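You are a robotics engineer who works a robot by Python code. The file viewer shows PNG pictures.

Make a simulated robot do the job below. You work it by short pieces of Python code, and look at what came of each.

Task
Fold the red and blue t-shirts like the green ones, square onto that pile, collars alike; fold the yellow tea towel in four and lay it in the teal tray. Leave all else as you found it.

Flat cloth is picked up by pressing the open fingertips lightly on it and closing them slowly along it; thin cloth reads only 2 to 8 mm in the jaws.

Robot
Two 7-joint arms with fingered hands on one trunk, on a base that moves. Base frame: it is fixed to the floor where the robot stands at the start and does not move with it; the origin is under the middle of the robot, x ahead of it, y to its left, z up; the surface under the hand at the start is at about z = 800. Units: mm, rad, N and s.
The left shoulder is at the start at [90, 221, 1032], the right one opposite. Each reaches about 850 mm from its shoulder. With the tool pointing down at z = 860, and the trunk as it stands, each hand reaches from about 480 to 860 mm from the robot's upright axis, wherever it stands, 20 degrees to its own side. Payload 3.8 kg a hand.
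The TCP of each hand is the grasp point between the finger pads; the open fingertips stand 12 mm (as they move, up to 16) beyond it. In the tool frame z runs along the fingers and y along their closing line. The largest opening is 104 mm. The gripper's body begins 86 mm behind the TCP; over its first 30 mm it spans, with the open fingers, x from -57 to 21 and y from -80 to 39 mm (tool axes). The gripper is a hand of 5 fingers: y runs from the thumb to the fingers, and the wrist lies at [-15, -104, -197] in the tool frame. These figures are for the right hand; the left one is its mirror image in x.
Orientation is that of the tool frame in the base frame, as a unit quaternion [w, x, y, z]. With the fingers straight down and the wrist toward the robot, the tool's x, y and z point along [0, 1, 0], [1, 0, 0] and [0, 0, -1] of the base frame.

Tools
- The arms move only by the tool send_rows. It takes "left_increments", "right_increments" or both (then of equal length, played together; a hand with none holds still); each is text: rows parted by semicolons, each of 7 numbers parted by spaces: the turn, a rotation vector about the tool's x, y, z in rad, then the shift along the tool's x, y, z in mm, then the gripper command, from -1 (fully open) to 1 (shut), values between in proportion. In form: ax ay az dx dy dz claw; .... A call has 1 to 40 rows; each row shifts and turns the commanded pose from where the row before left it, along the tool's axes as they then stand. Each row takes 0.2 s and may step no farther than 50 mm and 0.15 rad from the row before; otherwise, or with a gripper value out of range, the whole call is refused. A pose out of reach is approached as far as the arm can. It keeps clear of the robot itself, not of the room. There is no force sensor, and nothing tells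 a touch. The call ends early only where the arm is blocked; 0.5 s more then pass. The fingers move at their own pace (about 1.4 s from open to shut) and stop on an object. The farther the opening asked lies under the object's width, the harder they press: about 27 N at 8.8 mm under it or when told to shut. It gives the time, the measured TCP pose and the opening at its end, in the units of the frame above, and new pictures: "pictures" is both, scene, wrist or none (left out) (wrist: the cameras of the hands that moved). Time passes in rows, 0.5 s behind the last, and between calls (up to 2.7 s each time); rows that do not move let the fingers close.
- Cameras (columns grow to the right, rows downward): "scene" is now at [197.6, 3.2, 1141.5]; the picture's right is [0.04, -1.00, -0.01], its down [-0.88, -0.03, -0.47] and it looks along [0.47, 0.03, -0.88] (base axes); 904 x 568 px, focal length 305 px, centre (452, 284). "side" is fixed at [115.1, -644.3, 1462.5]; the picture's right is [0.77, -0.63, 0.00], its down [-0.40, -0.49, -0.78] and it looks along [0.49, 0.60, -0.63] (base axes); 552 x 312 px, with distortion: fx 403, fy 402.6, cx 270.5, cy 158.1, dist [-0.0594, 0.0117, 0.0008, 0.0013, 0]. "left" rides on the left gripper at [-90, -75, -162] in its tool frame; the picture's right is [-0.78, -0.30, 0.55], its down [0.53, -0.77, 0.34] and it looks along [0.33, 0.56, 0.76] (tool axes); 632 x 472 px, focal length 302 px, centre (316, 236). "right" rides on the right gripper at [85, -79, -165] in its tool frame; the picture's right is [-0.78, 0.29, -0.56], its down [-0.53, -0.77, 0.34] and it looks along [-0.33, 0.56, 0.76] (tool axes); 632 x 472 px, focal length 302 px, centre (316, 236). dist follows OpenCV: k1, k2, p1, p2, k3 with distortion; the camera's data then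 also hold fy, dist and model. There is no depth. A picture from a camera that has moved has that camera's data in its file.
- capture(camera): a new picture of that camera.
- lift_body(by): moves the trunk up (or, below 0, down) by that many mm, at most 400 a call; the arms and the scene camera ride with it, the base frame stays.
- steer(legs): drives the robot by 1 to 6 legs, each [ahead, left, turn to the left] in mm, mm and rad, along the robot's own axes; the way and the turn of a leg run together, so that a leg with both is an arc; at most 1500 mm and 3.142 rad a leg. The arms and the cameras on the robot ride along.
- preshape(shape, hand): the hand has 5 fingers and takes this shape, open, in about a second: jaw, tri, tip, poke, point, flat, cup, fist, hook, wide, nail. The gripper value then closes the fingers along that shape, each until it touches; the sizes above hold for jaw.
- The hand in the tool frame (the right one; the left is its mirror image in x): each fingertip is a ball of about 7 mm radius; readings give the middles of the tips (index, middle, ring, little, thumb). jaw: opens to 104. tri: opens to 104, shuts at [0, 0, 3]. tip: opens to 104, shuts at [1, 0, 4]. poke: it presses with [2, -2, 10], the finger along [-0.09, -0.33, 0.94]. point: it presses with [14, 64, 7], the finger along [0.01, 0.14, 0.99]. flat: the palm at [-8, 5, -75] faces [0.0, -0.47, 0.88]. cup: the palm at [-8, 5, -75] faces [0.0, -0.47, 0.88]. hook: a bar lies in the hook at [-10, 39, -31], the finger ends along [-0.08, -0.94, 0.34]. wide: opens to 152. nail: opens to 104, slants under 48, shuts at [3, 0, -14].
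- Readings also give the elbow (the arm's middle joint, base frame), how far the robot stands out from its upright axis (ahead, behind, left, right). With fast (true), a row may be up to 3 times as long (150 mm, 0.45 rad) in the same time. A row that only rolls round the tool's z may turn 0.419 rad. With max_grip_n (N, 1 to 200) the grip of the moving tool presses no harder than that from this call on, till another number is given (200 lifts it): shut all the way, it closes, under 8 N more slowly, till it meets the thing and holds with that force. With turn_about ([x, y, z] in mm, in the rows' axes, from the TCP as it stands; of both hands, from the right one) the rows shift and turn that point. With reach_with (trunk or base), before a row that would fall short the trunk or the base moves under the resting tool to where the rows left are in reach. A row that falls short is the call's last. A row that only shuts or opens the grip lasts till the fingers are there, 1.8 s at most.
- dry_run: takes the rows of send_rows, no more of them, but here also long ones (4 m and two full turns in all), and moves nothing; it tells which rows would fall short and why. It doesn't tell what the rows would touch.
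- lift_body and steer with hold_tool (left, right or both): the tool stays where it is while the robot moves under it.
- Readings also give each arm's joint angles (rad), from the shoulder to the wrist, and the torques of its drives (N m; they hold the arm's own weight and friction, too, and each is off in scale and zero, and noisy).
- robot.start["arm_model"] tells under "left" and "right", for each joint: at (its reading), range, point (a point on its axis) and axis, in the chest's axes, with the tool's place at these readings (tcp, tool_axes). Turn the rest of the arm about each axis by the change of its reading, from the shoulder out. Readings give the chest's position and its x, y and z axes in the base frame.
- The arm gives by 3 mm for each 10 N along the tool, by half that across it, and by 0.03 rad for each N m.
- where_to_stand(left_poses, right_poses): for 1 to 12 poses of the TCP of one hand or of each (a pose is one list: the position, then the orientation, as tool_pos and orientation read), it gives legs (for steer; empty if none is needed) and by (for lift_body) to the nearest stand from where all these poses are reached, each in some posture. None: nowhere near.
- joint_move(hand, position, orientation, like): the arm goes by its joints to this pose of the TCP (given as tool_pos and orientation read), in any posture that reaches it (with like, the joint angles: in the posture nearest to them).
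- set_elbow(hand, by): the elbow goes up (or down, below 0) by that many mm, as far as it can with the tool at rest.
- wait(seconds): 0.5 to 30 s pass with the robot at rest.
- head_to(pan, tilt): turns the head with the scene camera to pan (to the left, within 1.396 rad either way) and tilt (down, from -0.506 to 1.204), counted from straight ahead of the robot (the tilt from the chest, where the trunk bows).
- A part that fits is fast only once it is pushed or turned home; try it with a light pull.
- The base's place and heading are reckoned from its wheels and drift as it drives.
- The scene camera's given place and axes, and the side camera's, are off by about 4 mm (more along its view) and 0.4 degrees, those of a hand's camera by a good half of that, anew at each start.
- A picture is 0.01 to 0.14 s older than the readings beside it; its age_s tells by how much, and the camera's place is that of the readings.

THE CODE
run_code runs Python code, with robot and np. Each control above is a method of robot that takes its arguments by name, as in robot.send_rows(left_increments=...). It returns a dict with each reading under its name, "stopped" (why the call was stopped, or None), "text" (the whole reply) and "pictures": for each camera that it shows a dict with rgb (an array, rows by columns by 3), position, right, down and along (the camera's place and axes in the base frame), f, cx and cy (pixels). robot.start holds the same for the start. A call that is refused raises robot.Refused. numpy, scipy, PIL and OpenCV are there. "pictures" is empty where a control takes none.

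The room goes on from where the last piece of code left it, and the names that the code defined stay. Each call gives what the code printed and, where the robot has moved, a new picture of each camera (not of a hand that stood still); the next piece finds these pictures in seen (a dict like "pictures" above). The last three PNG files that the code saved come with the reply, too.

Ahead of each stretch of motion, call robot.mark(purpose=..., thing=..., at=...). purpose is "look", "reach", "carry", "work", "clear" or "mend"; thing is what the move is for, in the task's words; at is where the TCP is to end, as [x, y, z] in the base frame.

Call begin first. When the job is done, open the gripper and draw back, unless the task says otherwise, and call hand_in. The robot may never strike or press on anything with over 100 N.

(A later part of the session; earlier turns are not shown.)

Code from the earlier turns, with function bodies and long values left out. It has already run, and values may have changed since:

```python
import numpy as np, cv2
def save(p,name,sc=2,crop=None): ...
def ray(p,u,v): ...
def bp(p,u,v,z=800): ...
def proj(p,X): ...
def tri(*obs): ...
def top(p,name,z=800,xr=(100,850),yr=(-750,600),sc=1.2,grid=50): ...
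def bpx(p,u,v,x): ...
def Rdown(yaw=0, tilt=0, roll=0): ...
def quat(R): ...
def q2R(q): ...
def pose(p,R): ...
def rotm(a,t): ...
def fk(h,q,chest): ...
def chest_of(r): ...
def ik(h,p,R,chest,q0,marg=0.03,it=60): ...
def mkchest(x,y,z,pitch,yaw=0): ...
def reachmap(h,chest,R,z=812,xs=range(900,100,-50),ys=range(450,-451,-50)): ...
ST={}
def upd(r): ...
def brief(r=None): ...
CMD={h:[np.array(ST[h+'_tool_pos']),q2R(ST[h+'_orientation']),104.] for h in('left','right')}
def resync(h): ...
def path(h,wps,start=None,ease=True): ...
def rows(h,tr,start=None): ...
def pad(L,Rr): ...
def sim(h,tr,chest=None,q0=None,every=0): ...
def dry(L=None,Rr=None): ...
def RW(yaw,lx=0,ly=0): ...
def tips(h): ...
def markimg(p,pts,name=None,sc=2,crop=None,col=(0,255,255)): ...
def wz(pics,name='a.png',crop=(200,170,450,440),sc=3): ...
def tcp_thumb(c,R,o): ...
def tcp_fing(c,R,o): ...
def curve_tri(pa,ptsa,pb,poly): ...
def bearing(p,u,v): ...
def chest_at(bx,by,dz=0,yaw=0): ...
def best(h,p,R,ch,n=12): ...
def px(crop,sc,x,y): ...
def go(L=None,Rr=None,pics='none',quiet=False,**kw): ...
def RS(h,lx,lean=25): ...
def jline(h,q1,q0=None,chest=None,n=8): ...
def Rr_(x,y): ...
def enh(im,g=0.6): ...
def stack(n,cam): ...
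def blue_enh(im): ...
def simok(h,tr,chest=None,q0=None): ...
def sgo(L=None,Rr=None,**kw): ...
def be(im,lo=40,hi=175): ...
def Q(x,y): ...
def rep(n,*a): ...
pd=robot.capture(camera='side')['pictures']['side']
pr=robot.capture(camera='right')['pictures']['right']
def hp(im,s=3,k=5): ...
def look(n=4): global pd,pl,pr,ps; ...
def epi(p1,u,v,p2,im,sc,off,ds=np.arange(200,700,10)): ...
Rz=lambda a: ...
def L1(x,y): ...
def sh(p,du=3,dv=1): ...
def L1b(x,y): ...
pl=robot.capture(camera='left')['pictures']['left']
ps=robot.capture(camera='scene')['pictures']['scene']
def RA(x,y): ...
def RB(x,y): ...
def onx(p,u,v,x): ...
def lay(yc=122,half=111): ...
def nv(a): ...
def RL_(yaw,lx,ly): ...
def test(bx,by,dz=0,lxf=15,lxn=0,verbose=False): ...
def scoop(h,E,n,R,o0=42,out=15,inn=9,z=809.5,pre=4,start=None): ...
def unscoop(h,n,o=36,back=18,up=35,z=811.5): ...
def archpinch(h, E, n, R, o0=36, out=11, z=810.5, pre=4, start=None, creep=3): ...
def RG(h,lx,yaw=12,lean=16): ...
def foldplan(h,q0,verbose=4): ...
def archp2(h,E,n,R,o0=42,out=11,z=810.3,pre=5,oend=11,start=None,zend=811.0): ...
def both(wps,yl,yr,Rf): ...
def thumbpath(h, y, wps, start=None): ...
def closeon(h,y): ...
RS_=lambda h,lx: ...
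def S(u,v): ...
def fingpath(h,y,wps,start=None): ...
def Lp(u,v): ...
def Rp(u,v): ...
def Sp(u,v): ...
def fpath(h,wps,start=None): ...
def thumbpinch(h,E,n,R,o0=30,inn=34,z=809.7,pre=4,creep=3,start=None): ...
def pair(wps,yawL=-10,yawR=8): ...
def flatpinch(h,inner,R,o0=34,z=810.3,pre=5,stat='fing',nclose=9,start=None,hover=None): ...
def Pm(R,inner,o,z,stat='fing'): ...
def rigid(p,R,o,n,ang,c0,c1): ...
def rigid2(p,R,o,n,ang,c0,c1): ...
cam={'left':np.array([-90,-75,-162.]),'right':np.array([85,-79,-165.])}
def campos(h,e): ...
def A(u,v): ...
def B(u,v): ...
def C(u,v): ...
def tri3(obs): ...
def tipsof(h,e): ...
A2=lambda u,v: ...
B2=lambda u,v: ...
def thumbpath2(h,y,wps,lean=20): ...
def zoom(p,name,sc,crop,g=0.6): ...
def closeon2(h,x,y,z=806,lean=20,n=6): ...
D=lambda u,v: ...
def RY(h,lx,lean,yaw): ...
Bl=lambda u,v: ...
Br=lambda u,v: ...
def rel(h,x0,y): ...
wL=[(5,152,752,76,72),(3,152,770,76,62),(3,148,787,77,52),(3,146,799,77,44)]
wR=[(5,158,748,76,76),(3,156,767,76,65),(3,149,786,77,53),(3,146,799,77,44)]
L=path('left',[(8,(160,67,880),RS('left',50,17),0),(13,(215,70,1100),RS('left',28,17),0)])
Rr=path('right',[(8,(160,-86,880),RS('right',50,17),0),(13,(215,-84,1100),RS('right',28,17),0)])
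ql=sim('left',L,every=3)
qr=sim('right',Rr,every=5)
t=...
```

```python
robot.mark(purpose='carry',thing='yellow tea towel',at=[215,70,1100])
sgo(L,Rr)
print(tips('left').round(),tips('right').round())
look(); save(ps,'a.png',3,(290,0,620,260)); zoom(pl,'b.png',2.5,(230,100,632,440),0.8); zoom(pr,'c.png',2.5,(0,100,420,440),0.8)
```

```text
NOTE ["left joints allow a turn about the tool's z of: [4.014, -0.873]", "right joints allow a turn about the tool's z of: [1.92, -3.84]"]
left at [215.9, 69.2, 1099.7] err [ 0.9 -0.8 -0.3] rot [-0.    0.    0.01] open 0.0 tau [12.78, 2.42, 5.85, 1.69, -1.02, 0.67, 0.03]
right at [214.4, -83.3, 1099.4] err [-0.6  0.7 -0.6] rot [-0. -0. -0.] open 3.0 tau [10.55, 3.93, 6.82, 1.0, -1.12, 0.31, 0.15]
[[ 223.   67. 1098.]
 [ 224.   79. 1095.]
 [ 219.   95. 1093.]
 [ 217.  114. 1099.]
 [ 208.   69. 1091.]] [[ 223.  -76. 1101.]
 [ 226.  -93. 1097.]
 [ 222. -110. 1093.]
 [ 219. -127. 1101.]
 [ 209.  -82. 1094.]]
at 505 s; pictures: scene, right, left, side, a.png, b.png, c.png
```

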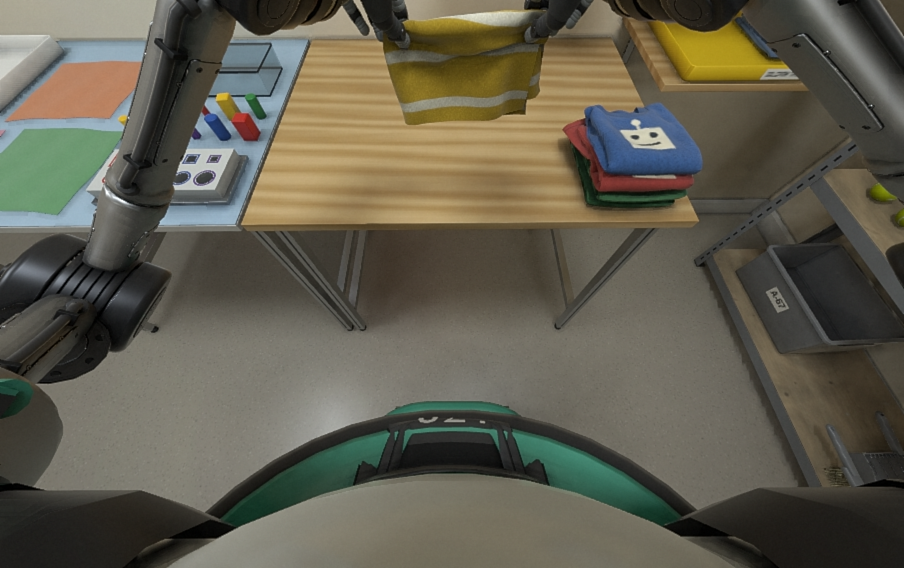

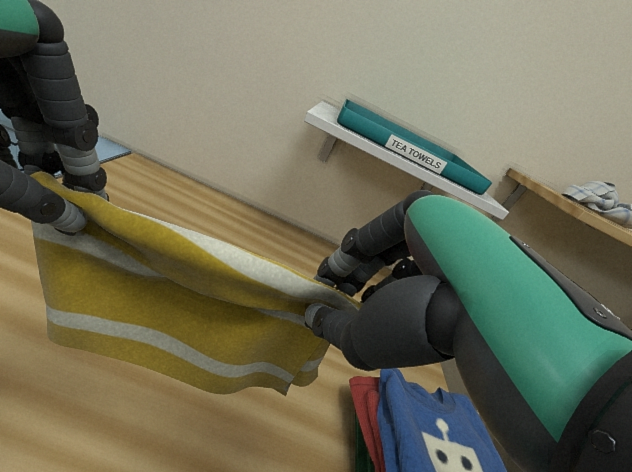

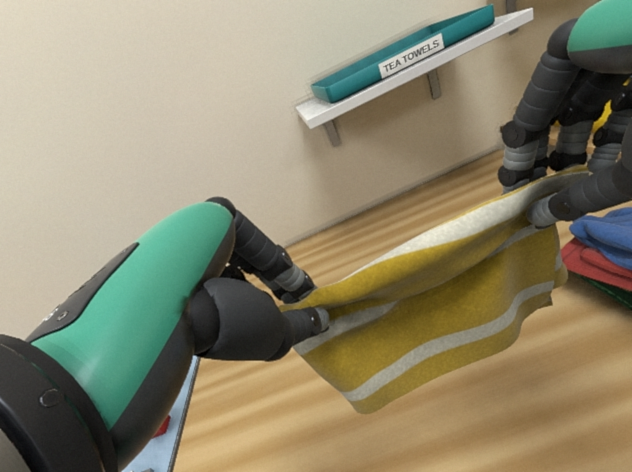

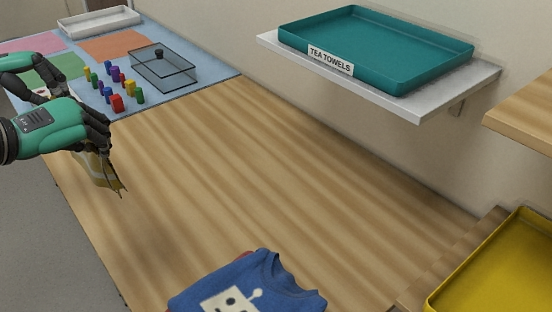

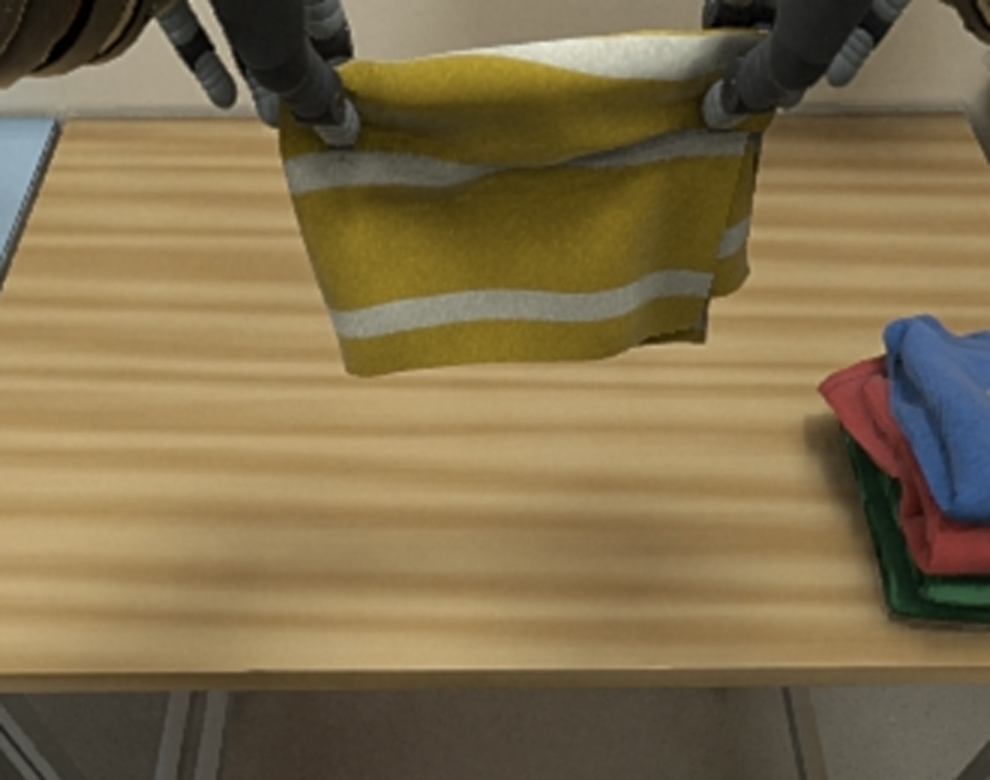

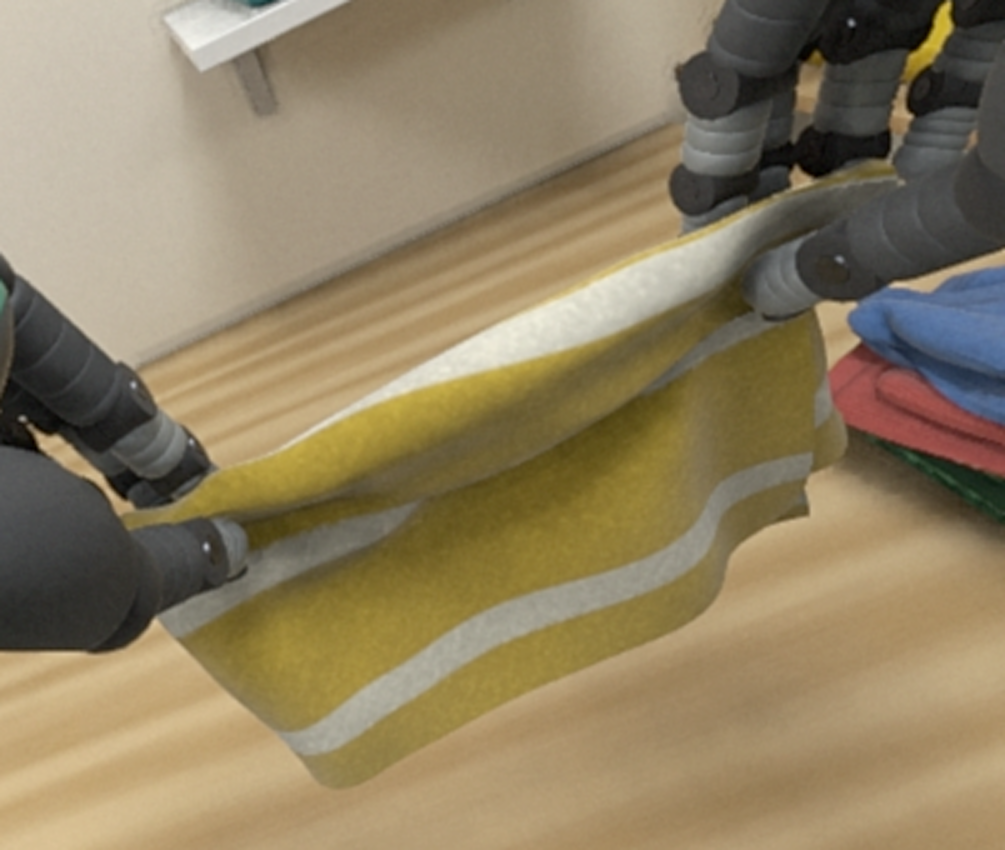

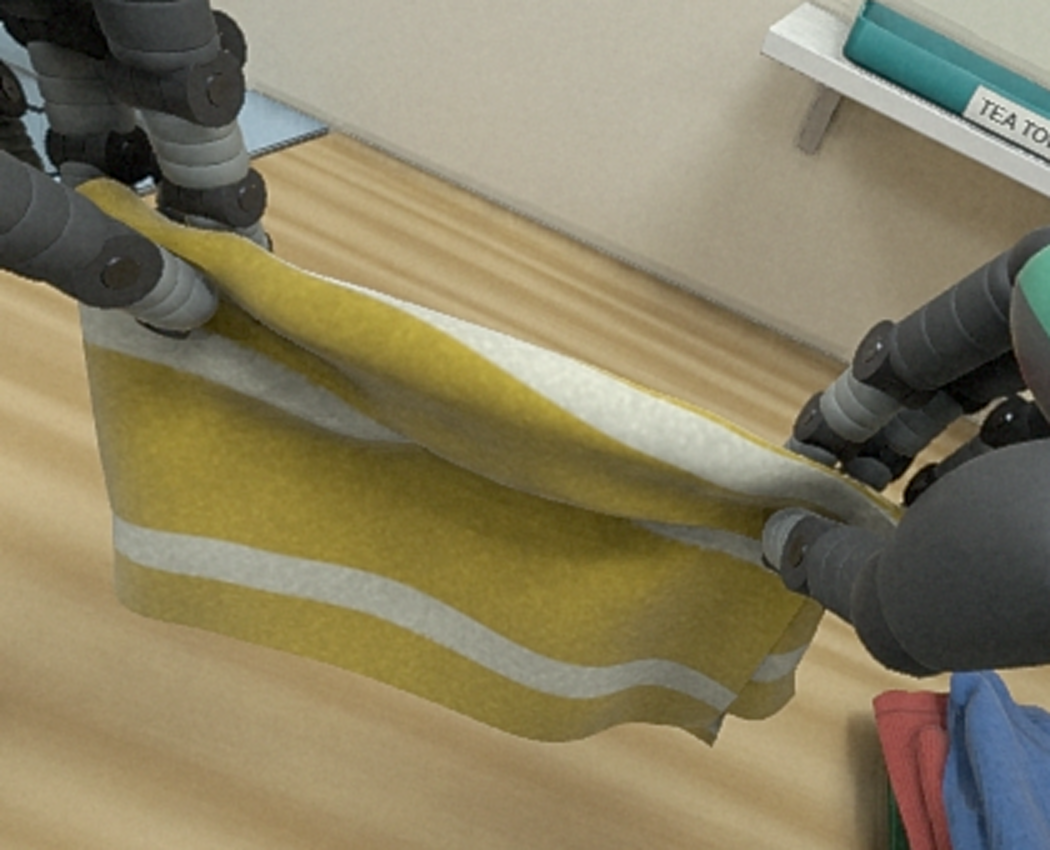

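```python
Bl=lambda u,v:(230+u/2.5,100+v/2.5); Br=lambda u,v:(u/2.5,100+v/2.5); S=lambda u,v:(290+u/3,v/3)
prs=sh(pr,7,0)
print('bottom left',tri3([(ps,S(350,375)),(prs,Br(118,600)),(pl,Bl(328,786))]))
print('bottom right',tri3([(ps,S(705,343)),(prs,Br(713,745)),(pl,Bl(808,515))]))
print('right outer',tri3([(ps,S(748,272)),(prs,Br(793,695)),(pl,Bl(847,450))]))
robot.mark(purpose='carry',thing='yellow tea towel',at=[215,70,1280])
r=upd(robot.lift_body(by=180)); print(r['stopped'],ST['left_tool_pos'],ST['right_tool_pos'],ST['chest position'],ST['left_elbow'],ST['right_elbow'],ST['stands out'])
resync('left');resync('right')
```

```text
bottom left (array([202.7,  76.9, 986.1]), [1.2, 5.3, 4.2])
bottom right (array([ 230.3, -100.5,  983.7]), [1.6, 5.5, 4.6])
right outer (array([ 228.1, -111.6, 1017.8]), [4.2, 4.2, 6.4])
None [215.6, 69.0, 1278.8] [214.3, -84.3, 1278.3] [-359.0, 9.8, 1355.3] [-117.8, 312.1, 1158.0] [-127.1, -362.3, 1193.0] [580.0, 360.0, 370.0, 450.0]
at 508 s; pictures: scene, right, left, side
```

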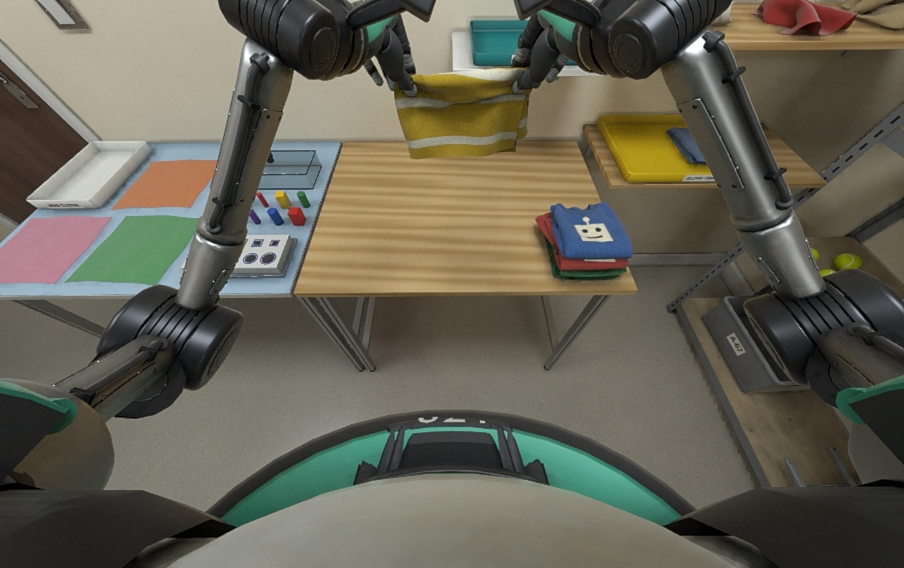

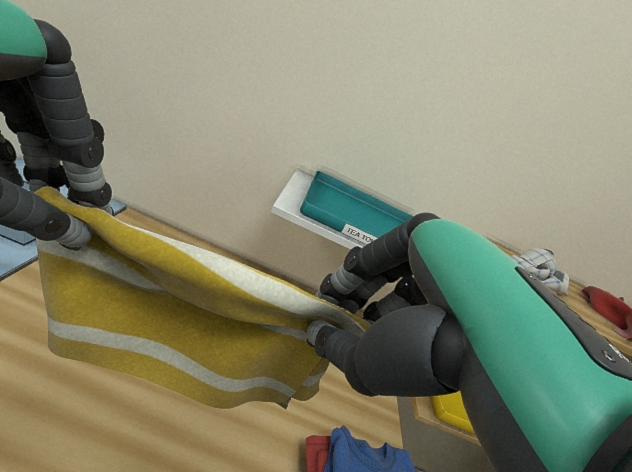

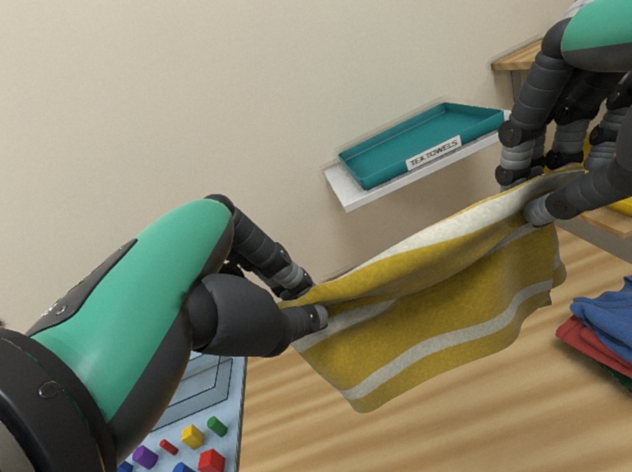

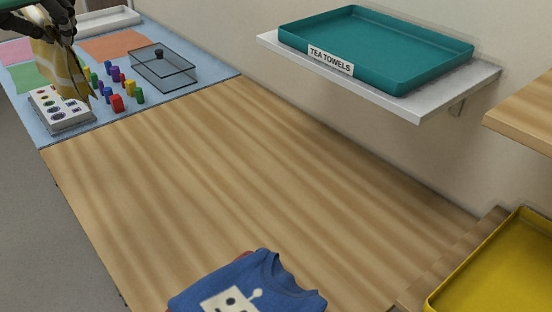

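```python
look()
print('rack foot',bp(ps,672,309,0).round(),'table feet',bp(ps,548,368,0).round(),bp(ps,372,369,0).round())
save(ps,'a.png',2.5,(560,0,904,500))
for uv in [(685,298),(800,190),(890,120),(768,485),(700,360)]:
    o=np.array(ps['position']); d=ray(ps,*uv); print(uv,[(o+d*(y-o[1])/d[1]).round().tolist() for y in (-950,)])
print('tray corners',[bp(pd,*uv,1170).round().tolist() for uv in [(278,27),(353,5),(474,45),(399,83)]])
print('tray L cam',[bp(pl,*uv,1170).round().tolist() for uv in [(362,180),(340,153),(445,102),(503,110)]])
print('scene',bp(ps,473,58,1170).round(),bp(ps,471,21,1170).round())
```

```text
rack foot [  562. -1203.     0.] table feet [ 231. -462.    0.] [226. 403.   0.]
(685, 298) [[393.0, -950.0, 399.0]]
(800, 190) [[426.0, -950.0, 920.0]]
(890, 120) [[413.0, -950.0, 1119.0]]
(768, 485) [[-251.0, -950.0, 366.0]]
(700, 360) [[154.0, -950.0, 331.0]]
tray corners [[615.0, -57.0, 1170.0], [831.0, -60.0, 1170.0], [839.0, -345.0, 1170.0], [610.0, -347.0, 1170.0]]
tray L cam [[629.0, -40.0, 1170.0], [864.0, -42.0, 1170.0], [864.0, -337.0, 1170.0], [644.0, -339.0, 1170.0]]
scene [ 595.  -40. 1170.] [ 846.  -43. 1170.]
at 509 s; pictures: a.png
```

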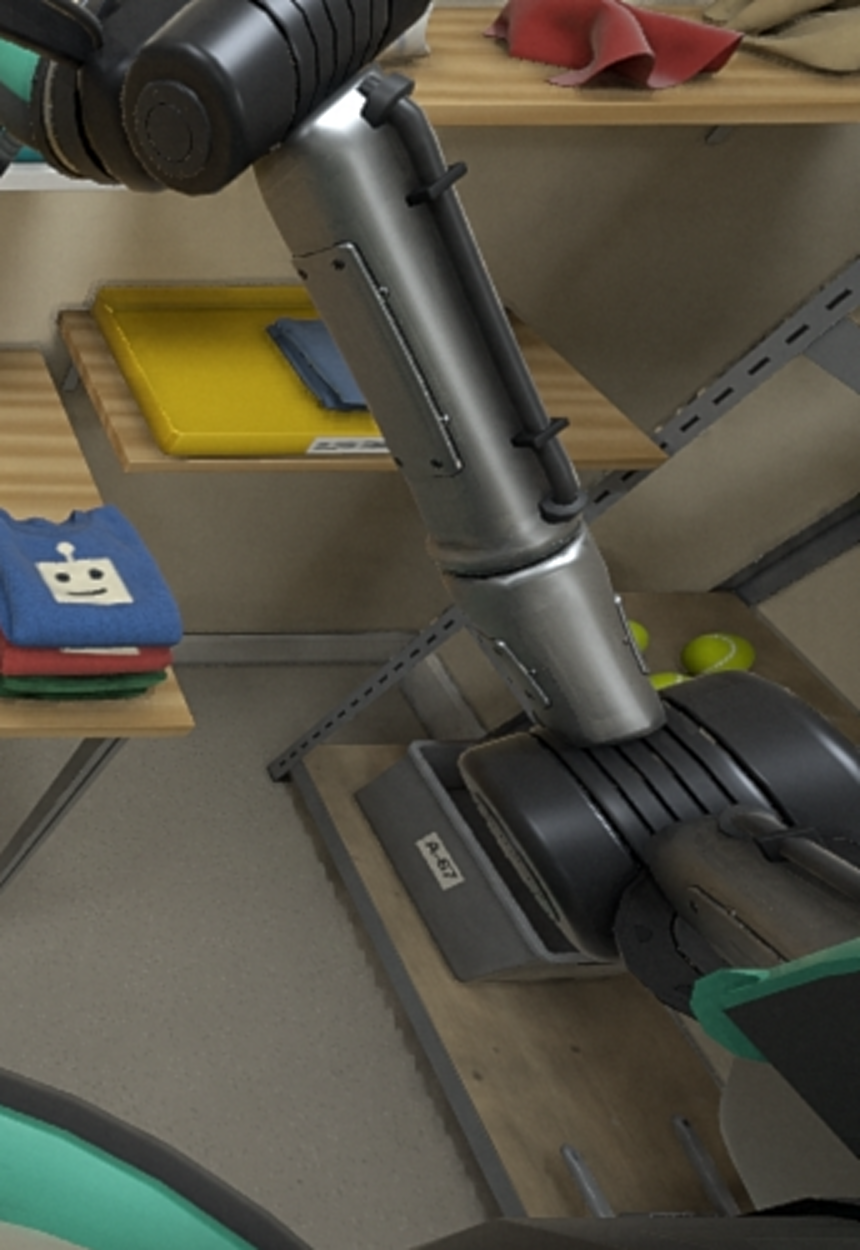

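```python
def camof(h,p,R):
    ax={'left':([-0.78,-0.30,0.55],[0.53,-0.77,0.34],[0.33,0.56,0.76]),'right':([-0.78,0.29,-0.56],[-0.53,-0.77,0.34],[-0.33,0.56,0.76])}[h]
    q=dict(pl if h=='left' else pr); q['position']=np.array(p)+R@cam[h]
    for k,a in zip(('right','down','along'),ax): q[k]=R@np.array(a)
    return q
cl=camof('left',(240.6,70.3,826.8),RY('left',-27,16,-4)); cr=sh(camof('right',(230.7,-83.8,825.9),RY('right',-27,16,-4)),7,0)
b0=np.array([-329,10,0])
es=tri3([(cl,(419,468)),(cr,(101,441))]); print('estop',es[0]-b0,es[1])
for z in (200,280,360):
    print(z,'R cam outline',[(bp(cr,*uv,z)-b0)[:2].round().tolist() for uv in [(36,465),(45,420),(70,392),(90,381),(270,420),(280,450),(280,470)]])
    print(z,'L cam outline',[(bp(cl,*uv,z)-b0)[:2].round().tolist() for uv in [(363,465),(368,432),(505,352),(550,362),(585,395),(598,440),(602,470)]])
print('wheels',[(bp(cl,*uv,80)-b0).round().tolist() for uv in [(347,436),(552,345)]],[(bp(cr,*uv,80)-b0).round().tolist() for uv in [(293,430),(74,382)]])
save(ps,'a.png',6,(520,280,680,390))
print(robot.start['text'][:1500])
```

```text
estop [ 69.1 138.8 234.2] [8.8, 8.8]
200 R cam outline [[-48.0, 260.0], [48.0, 282.0], [121.0, 256.0], [157.0, 224.0], [189.0, -224.0], [127.0, -275.0], [81.0, -292.0]]
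200 L cam outline [[118.0, 269.0], [184.0, 218.0], [213.0, -178.0], [148.0, -257.0], [51.0, -286.0], [-47.0, -258.0], [-107.0, -231.0]]
280 R cam outline [[12.0, 229.0], [99.0, 249.0], [165.0, 226.0], [198.0, 197.0], [227.0, -208.0], [170.0, -254.0], [129.0, -269.0]]
280 L cam outline [[164.0, 244.0], [223.0, 199.0], [249.0, -159.0], [190.0, -230.0], [102.0, -256.0], [14.0, -231.0], [-40.0, -207.0]]
360 R cam outline [[73.0, 199.0], [151.0, 216.0], [209.0, 195.0], [238.0, 169.0], [264.0, -192.0], [214.0, -233.0], [177.0, -247.0]]
360 L cam outline [[209.0, 220.0], [261.0, 179.0], [285.0, -140.0], [233.0, -204.0], [154.0, -227.0], [75.0, -204.0], [27.0, -182.0]]
wheels [[141.0, 310.0, 80.0], [122.0, -325.0, 80.0]] [[125.0, -324.0, 80.0], [83.0, 303.0, 80.0]]
t: 0.0
left_tool_pos: [505.8, 166.9, 1013.3]
left_orientation: [0.005, 0.708, 0.706, 0.0]
left_opening: 103.6
left_shape: jaw
left_fingertips: [[-5.4, 58.4, 2.7], [11.2, 58.1, 4.0], [27.5, 59.7, 0.1], [43.2, 57.2, -18.4], [-0.3, -59.1, 2.8]]
left_joint angles: [1.534, 0.744, -0.614, 2.108, 1.049, -2.009, 0.911]
left_joint torques: [12.66, 2.42, 6.44, -1.05, -0.57, 0.67, -0.01]
left_elbow: [313.0, 406.0, 983.0]
right_tool_pos: [463.8, -353.1, 981.5]
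right_orientation: [0.005, 0.706, 0.708, 0.001]
right_opening: 103.6
right_shape: jaw
right_fingertips: [[5.4, 58.4, 3.6], [-11.1, 59.4, 4.1], [-28.1, 59.5, 0.1], [-43.2, 56.5, -18.5], [0.0, -59.0, 2.0]]
right_joint angles: [0.33, 1.428, 0.511, 2.19, 1.414, -1.557, 0.539]
right_joint torques: [6.06, 11.3, 6.13, -0.51, -0.39, 0.49, 0.17]
right_elbow: [117.1, -512.0, 1006.1]
trunk travel left (down, up): [-125.0, 331.0]
robot x, y, heading: [-1.4, -1.0, -0.001]
stands out: [580.0, 320.0, 480.0, 580.0]
chest position: [52.1, 0.0, 1043.1]
chest axes: [[0.9593, 0.0, -0.2825], [0.0, 1.0, 0.0], [0.2825, 0.0, 0.9593]]
head pan, tilt: [0.038, 0.794]
at 509 s; pictures: a.png
```

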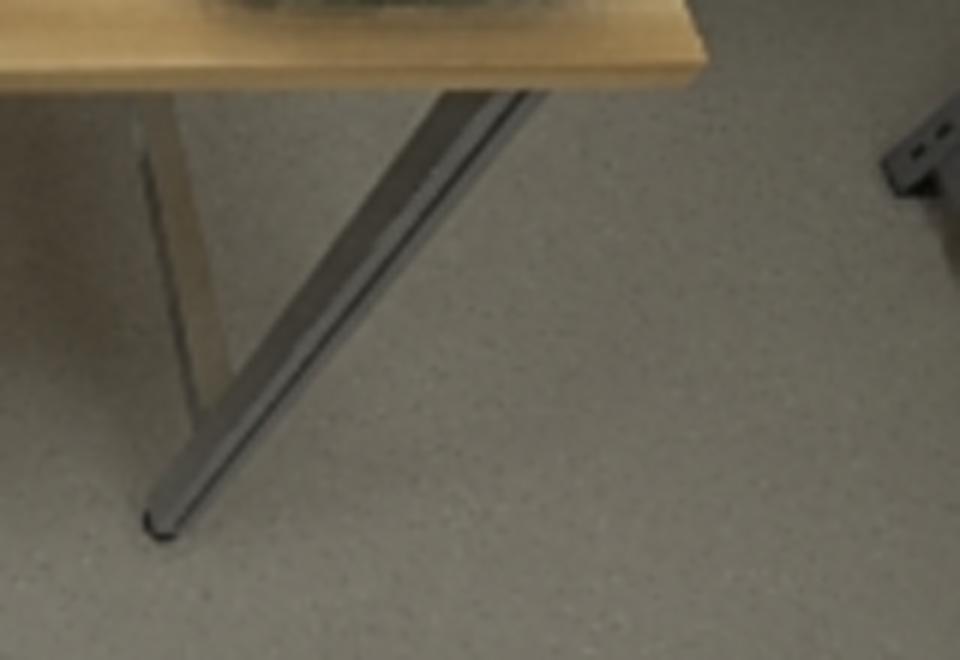

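```python
ch=chest_of(ST); ch2=(ch[0]+np.array([329,-90,0]),ch[1])
for h,s in(('left',1),('right',-1)):
    st=[CMD[h][0]+[329,-90,0],CMD[h][1],0]; y=-197+s*77
    t=path(h,[(4,(590,y+60,1303),RS(h,33,17),0),(9,(780,y,1285),RS(h,45,17),0),(3,(778,y,1252),RS(h,45,17),0),(6,(730,y,1205),RS(h,38,17),0),(6,(680,y,1168),RS(h,25,17),0)],start=st)
    ql_=sim(h,t,ch2,None,every=4); assert not simok(h,t,ch2)[0]
robot.mark(purpose='carry',thing='yellow tea towel',at=[544,-21,1278])
r=upd(robot.steer(legs=[[327,-91,0]])); print(r['text'])
resync('left');resync('right')
```

```text
0 [ 554.  -32. 1287.] [ 0.74  0.3  -0.49  2.03  0.23 -1.38  0.72] elb [ 219.  213. 1163.] wr [ 372.   40. 1397.]
4 [ 608.  -68. 1303.] [ 0.85  0.2  -0.56  1.8   0.14 -1.21  0.73] elb [ 243.  183. 1182.] wr [ 418.    4. 1396.]
8 [ 715. -103. 1297.] [ 1.04  0.04 -0.6   1.26  0.06 -0.84  0.72] elb [ 273.  136. 1227.] wr [ 517.  -31. 1372.]
12 [ 780. -120. 1285.] [ 1.2  -0.11 -0.6   0.76 -0.06 -0.48  0.79] elb [ 287.   94. 1272.] wr [ 576.  -48. 1341.]
16 [ 775. -120. 1243.] [ 1.12 -0.1  -0.6   0.78 -0.12 -0.45  0.83] elb [ 280.   95. 1251.] wr [ 572.  -48. 1304.]
20 [ 739. -120. 1212.] [ 0.98 -0.04 -0.62  1.03 -0.07 -0.62  0.8 ] elb [ 265.  113. 1213.] wr [ 542.  -48. 1289.]
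24 [ 705. -120. 1185.] [ 0.91 -0.   -0.63  1.18  0.02 -0.79  0.76] elb [ 255.  123. 1195.] wr [ 520.  -48. 1288.]
left sim bad [] min elbow z 1163 q end [ 0.88  0.01 -0.63  1.26  0.09 -0.93  0.74]
0 [ 553. -185. 1287.] [ 0.78  0.61 -0.52  2.08  0.45 -1.27  0.84] elb [ 202. -456. 1197.] wr [ 371. -256. 1397.]
4 [ 608. -223. 1303.] [ 0.82  0.63 -0.48  1.9   0.5  -1.07  0.72] elb [ 206. -461. 1207.] wr [ 418. -295. 1396.]
8 [ 715. -257. 1297.] [ 0.97  0.52 -0.54  1.43  0.58 -0.74  0.48] elb [ 240. -433. 1229.] wr [ 517. -329. 1372.]
12 [ 780. -274. 1285.] [ 1.1   0.42 -0.6   1.04  0.73 -0.45  0.24] elb [ 264. -405. 1253.] wr [ 576. -346. 1341.]
16 [ 775. -274. 1243.] [ 1.03  0.43 -0.6   1.05  0.72 -0.41  0.25] elb [ 256. -407. 1235.] wr [ 572. -346. 1304.]
20 [ 739. -274. 1212.] [ 0.9   0.49 -0.55  1.25  0.63 -0.53  0.37] elb [ 232. -425. 1209.] wr [ 542. -346. 1289.]
24 [ 705. -274. 1185.] [ 0.83  0.54 -0.54  1.38  0.63 -0.69  0.44] elb [ 217. -439. 1199.] wr [ 520. -346. 1288.]
right sim bad [] min elbow z 1197 q end [ 0.8   0.58 -0.54  1.45  0.67 -0.81  0.48]
t: 512.2
left_tool_pos: [541.6, -21.3, 1279.3]
left_orientation: [0.269, 0.703, 0.655, 0.069]
left_opening: 0.0
left_shape: jaw
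left_fingertips: [[-0.8, 5.8, 5.0], [11.5, 4.9, 5.1], [27.3, 0.2, -0.4], [42.8, 1.3, -11.8], [1.0, -10.5, 3.6]]
left_joint angles: [0.71, 0.325, -0.473, 2.066, 0.258, -1.401, 0.719]
left_joint torques: [13.37, 1.09, 4.75, 3.17, -0.44, 1.09, 0.0]
left_elbow: [207.9, 221.1, 1159.0]
right_tool_pos: [540.7, -174.1, 1279.2]
right_orientation: [0.069, 0.654, 0.703, 0.27]
right_opening: 3.0
right_shape: jaw
right_fingertips: [[5.8, 8.8, 4.4], [-11.2, 8.9, 4.3], [-28.3, 3.9, 0.9], [-42.1, 4.9, -11.9], [0.5, -7.7, 2.5]]
right_joint angles: [0.777, 0.595, -0.543, 2.103, 0.433, -1.304, 0.867]
right_joint torques: [11.83, 2.23, 5.59, 2.45, -0.6, 0.68, 0.14]
right_elbow: [199.9, -452.1, 1194.0]
trunk travel left (down, up): [-425.0, 32.0]
robot x, y, heading: [-4.0, -83.6, 0.01]
stands out: [580.0, 380.0, 370.0, 450.0]
chest position: [-32.7, -81.4, 1355.2]
chest axes: [[1.0, 0.0036, -0.0043], [-0.0036, 1.0, 0.0003], [0.0043, -0.0002, 1.0]]
head pan, tilt: [-0.002, 0.979]
at 512 s; pictures: scene, right, left, side
```

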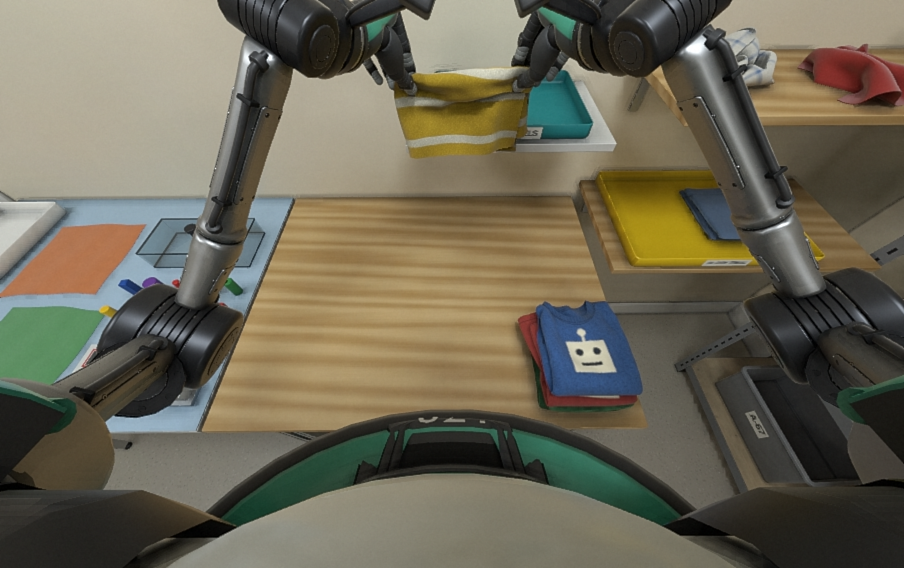

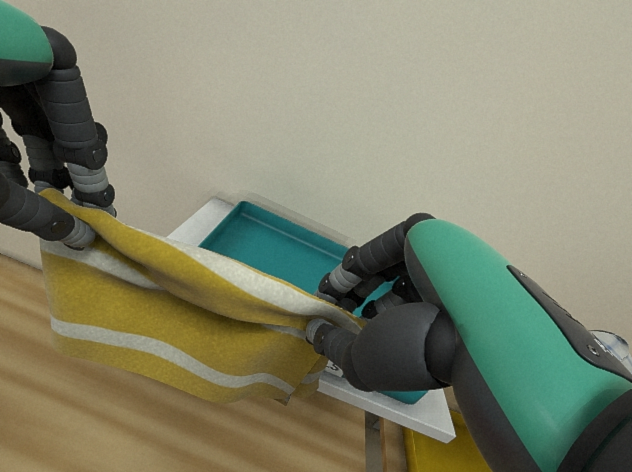

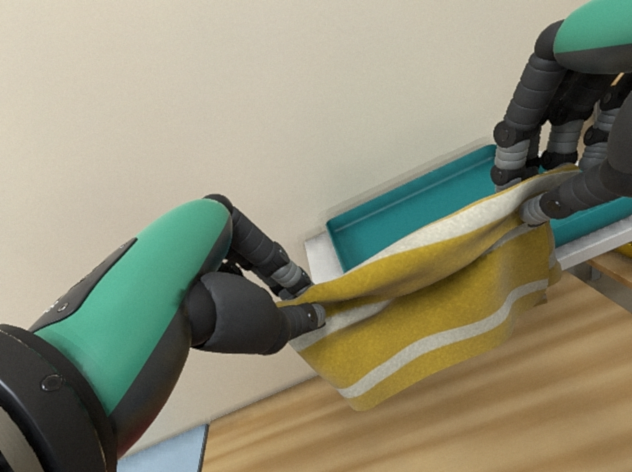

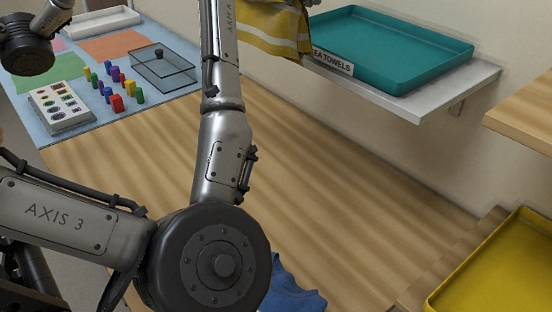

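```python
look(); prs=sh(pr,7,0)
save(ps,'a.png',6,(490,50,640,165)); save(pl,'b.png',5,(290,120,520,300)); save(pr,'c.png',4,(160,180,470,450))
print('far-left rim',tri3([(pl,(327,222)),(prs,(243,201))]),bp(pl,327,222,1170).round(),bp(prs,243,201,1170).round())
print('far-right rim',tri3([(pl,(492,144)),(ps,(568,71))]),bp(ps,568,71,1170).round(),bp(pl,492,144,1170).round())
print('front-right rim',bp(ps,594,125,1170).round(),'shelf corner',tri3([(ps,(616,145)),(prs,(455,436))]),bp(ps,616,145,1138).round(),bp(prs,455,436,1138).round(),bp(pd,420,116,1138).round())
print('table edge/corner',bp(ps,647,426,801).round(),bp(ps,203,431,801).round(),'wall',bp(ps,573,197,801).round())
```

```text
far-left rim (array([ 937.1,  -32.7, 1127.5]), [0.4, 0.4]) [ 851.  -37. 1170.] [ 854.  -47. 1170.]
far-right rim (array([ 887.9, -352.8, 1155.2]), [0.8, 0.8]) [ 852. -341. 1170.] [ 856. -334. 1170.]
front-right rim [ 627. -342. 1170.] shelf corner (array([ 603.5, -387.5, 1145.2]), [0.4, 0.4]) [ 615. -394. 1138.] [ 610. -395. 1138.] [ 604. -397. 1138.]
table edge/corner [ 173. -476.  801.] [161. 421. 801.] wall [ 864. -477.  801.]
at 513 s; pictures: a.png, b.png, c.png
```

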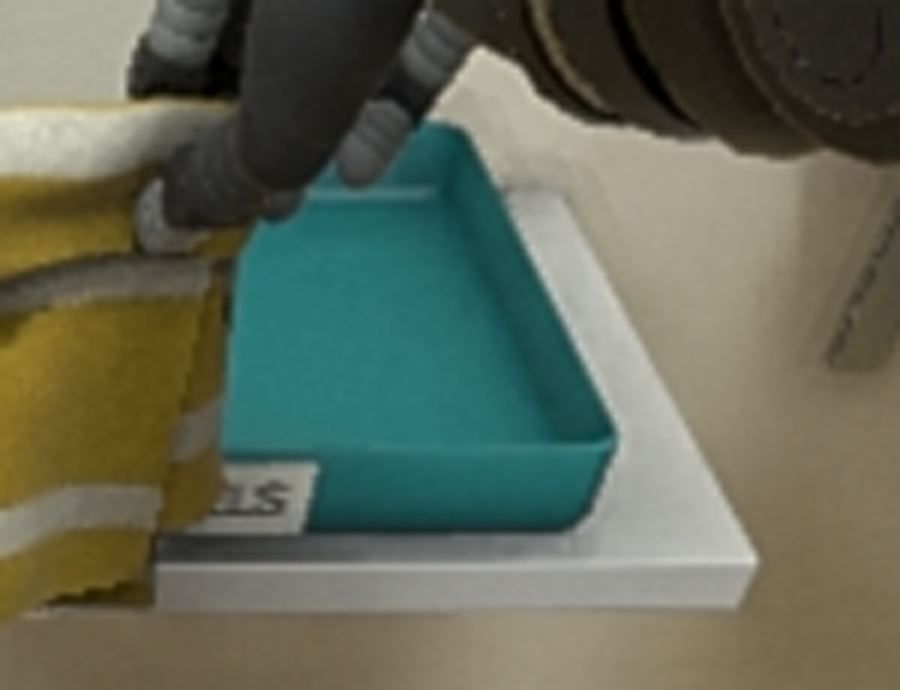

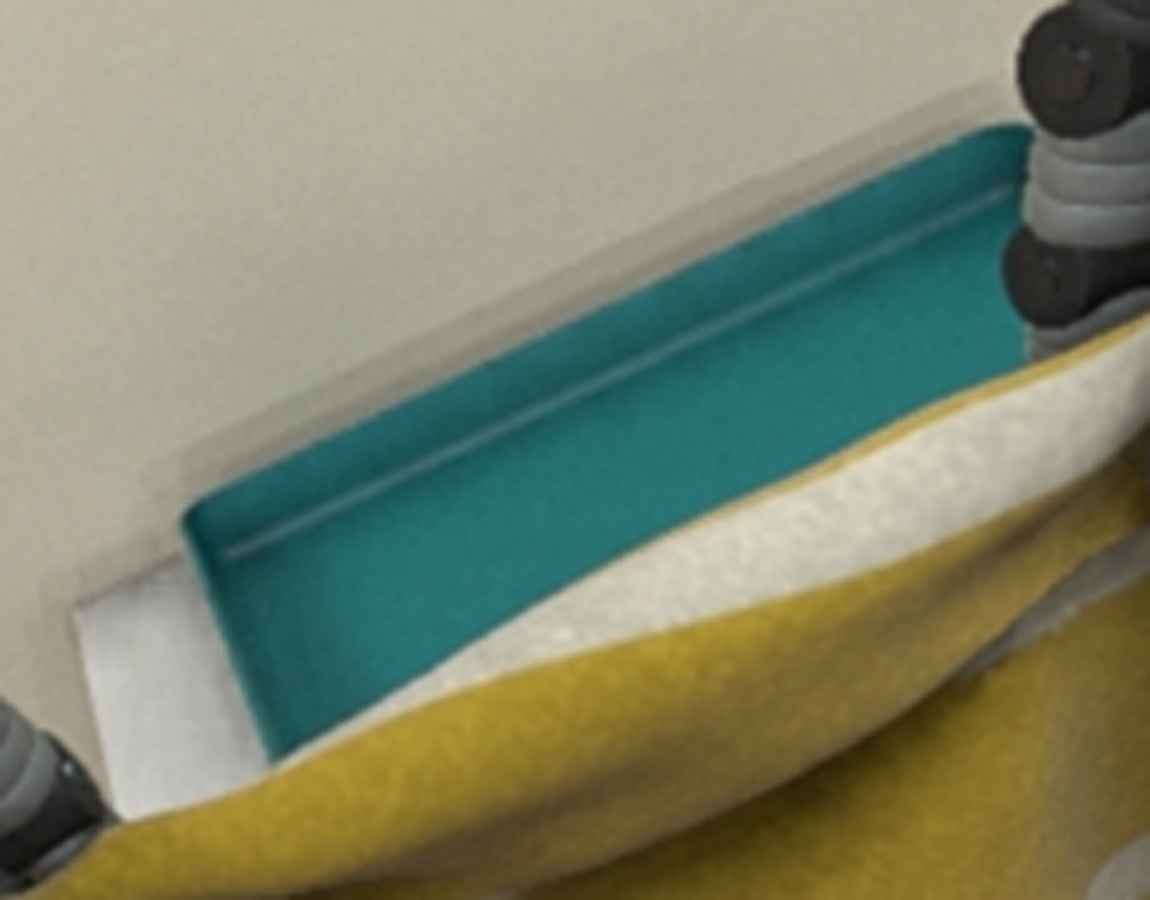

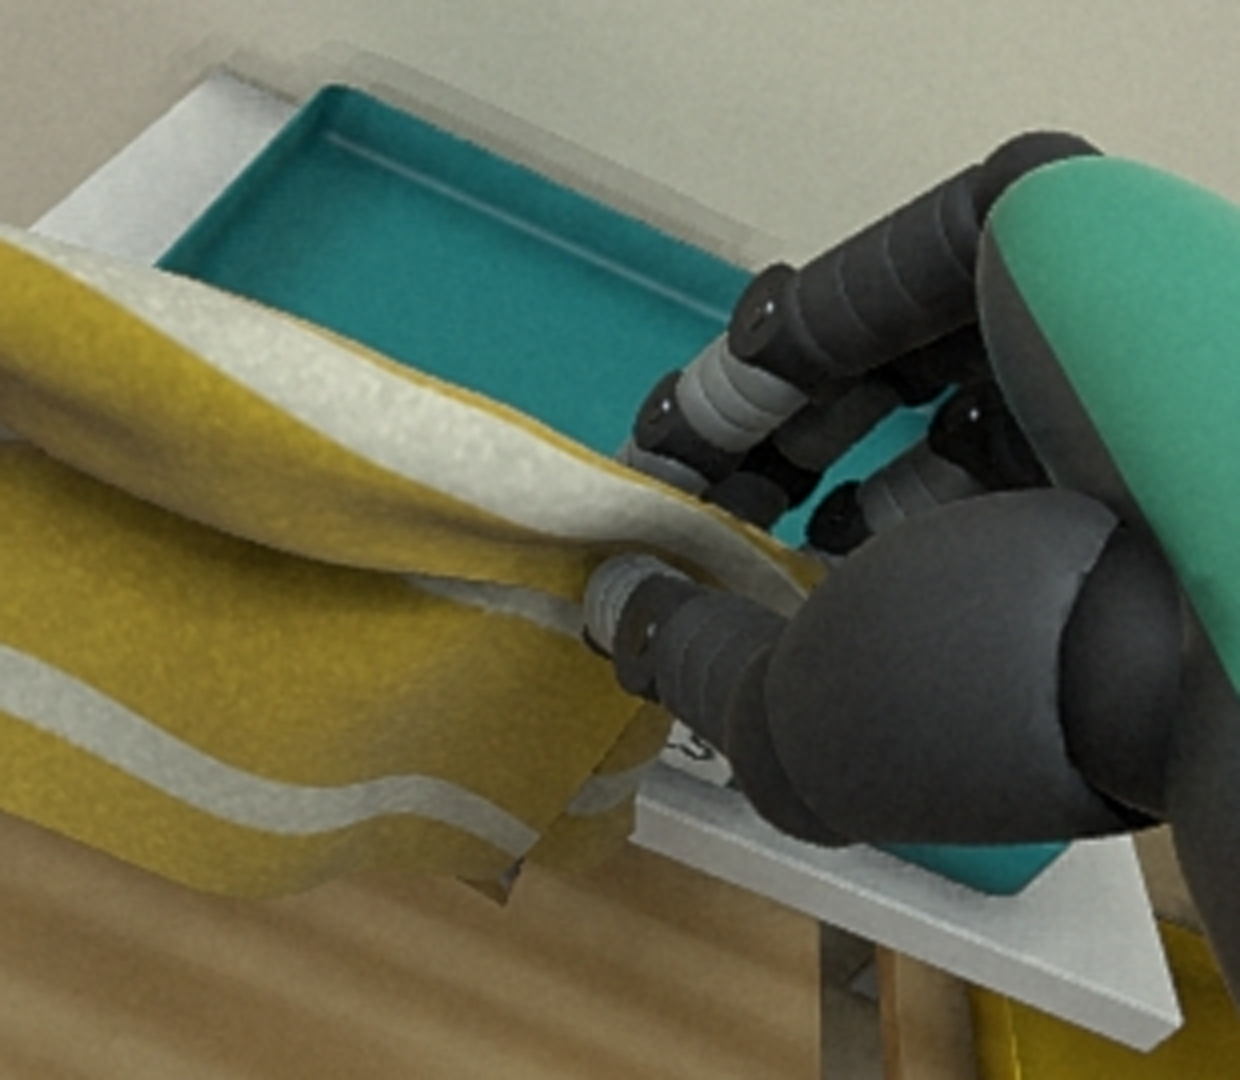

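```python
yL,yR=-103,-256
def mk(h,y,wps): return path(h,[(n,(x,y+dy,z),RS(h,lx,17),o) for n,x,dy,z,lx,o in wps])
w=[(4,578,62,1308,32,0),(7,715,8,1304,40,0),(6,790,0,1274,44,0)]
L=mk('left',yL,w); Rr=mk('right',yR,w)
sim('left',L,every=4); sim('right',Rr)
t=robot.dry_run(left_increments=rows('left',L)[0],right_increments=rows('right',Rr)[0])['text']; print(t)
assert 'every row is in reach' in t
robot.mark(purpose='carry',thing='yellow tea towel',at=[790,yL,1274])
sgo(L,Rr)
print(ST['left_joint angles'],ST['chest position'])
look(); prs=sh(pr,7,0); save(pd,'a.png',4.5,(250,0,520,140)); zoom(pl,'b.png',2.5,(200,100,632,472),0.8); zoom(pr,'c.png',2.5,(0,100,420,472),0.8)
```

```text
0 [ 548.  -25. 1289.] [ 0.74  0.31 -0.48  2.04  0.25 -1.39  0.71] elb [ 215.  217. 1164.] wr [ 367.   46. 1400.]
4 [ 593.  -48. 1308.] [ 0.83  0.24 -0.52  1.87  0.2  -1.27  0.7 ] elb [ 235.  195. 1180.] wr [ 404.   24. 1405.]
8 [ 677.  -84. 1306.] [ 0.97  0.11 -0.58  1.47  0.11 -0.99  0.7 ] elb [ 261.  156. 1211.] wr [ 482.  -12. 1388.]
12 [ 744.  -99. 1298.] [ 1.11  0.   -0.59  1.08  0.07 -0.71  0.69] elb [ 278.  125. 1246.] wr [ 544.  -27. 1368.]
16 [ 790. -103. 1274.] [ 1.24 -0.1  -0.59  0.66  0.01 -0.42  0.72] elb [ 287.   94. 1282.] wr [ 587.  -31. 1334.]
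left sim bad [] min elbow z 1164 q end [ 1.24 -0.1  -0.59  0.66  0.01 -0.42  0.72]
right sim bad [] min elbow z 1197 q end [ 1.14  0.36 -0.63  0.94  0.72 -0.43  0.25]
every row is in reach
left fingertips at the last pose, as now bent (base frame): [[796.0, -104.0, 1276.0], [798.0, -93.0, 1273.0], [794.0, -76.0, 1269.0], [790.0, -57.0, 1275.0], [785.0, -102.0, 1265.0]]
right fingertips at the last pose, as now bent (base frame): [[797.0, -249.0, 1280.0], [800.0, -265.0, 1276.0], [798.0, -282.0, 1271.0], [793.0, -300.0, 1278.0], [785.0, -254.0, 1268.0]]
NOTE ["left joints allow a turn about the tool's z of: [0.175, -0.698]", "right joints allow a turn about the tool's z of: [1.396, 0.0]"]
left at [789.3, -103.1, 1275.1] err [-0.7 -0.1  1.1] rot [-0. -0.  0.] open 0.0 tau [18.47, 1.95, 4.17, 3.6, -0.44, 0.74, -0.08]
right at [789.1, -256.1, 1274.7] err [-0.9 -0.1  0.7] rot [0. 0. 0.] open 3.0 tau [17.17, 3.0, 4.69, 4.19, -0.28, 0.84, 0.15]
[1.292, -0.04, -0.813, 0.661, 0.079, -0.417, 0.909] [-33.7, -81.2, 1355.0]
at 518 s; pictures: scene, right, left, side, a.png, b.png, c.png
```

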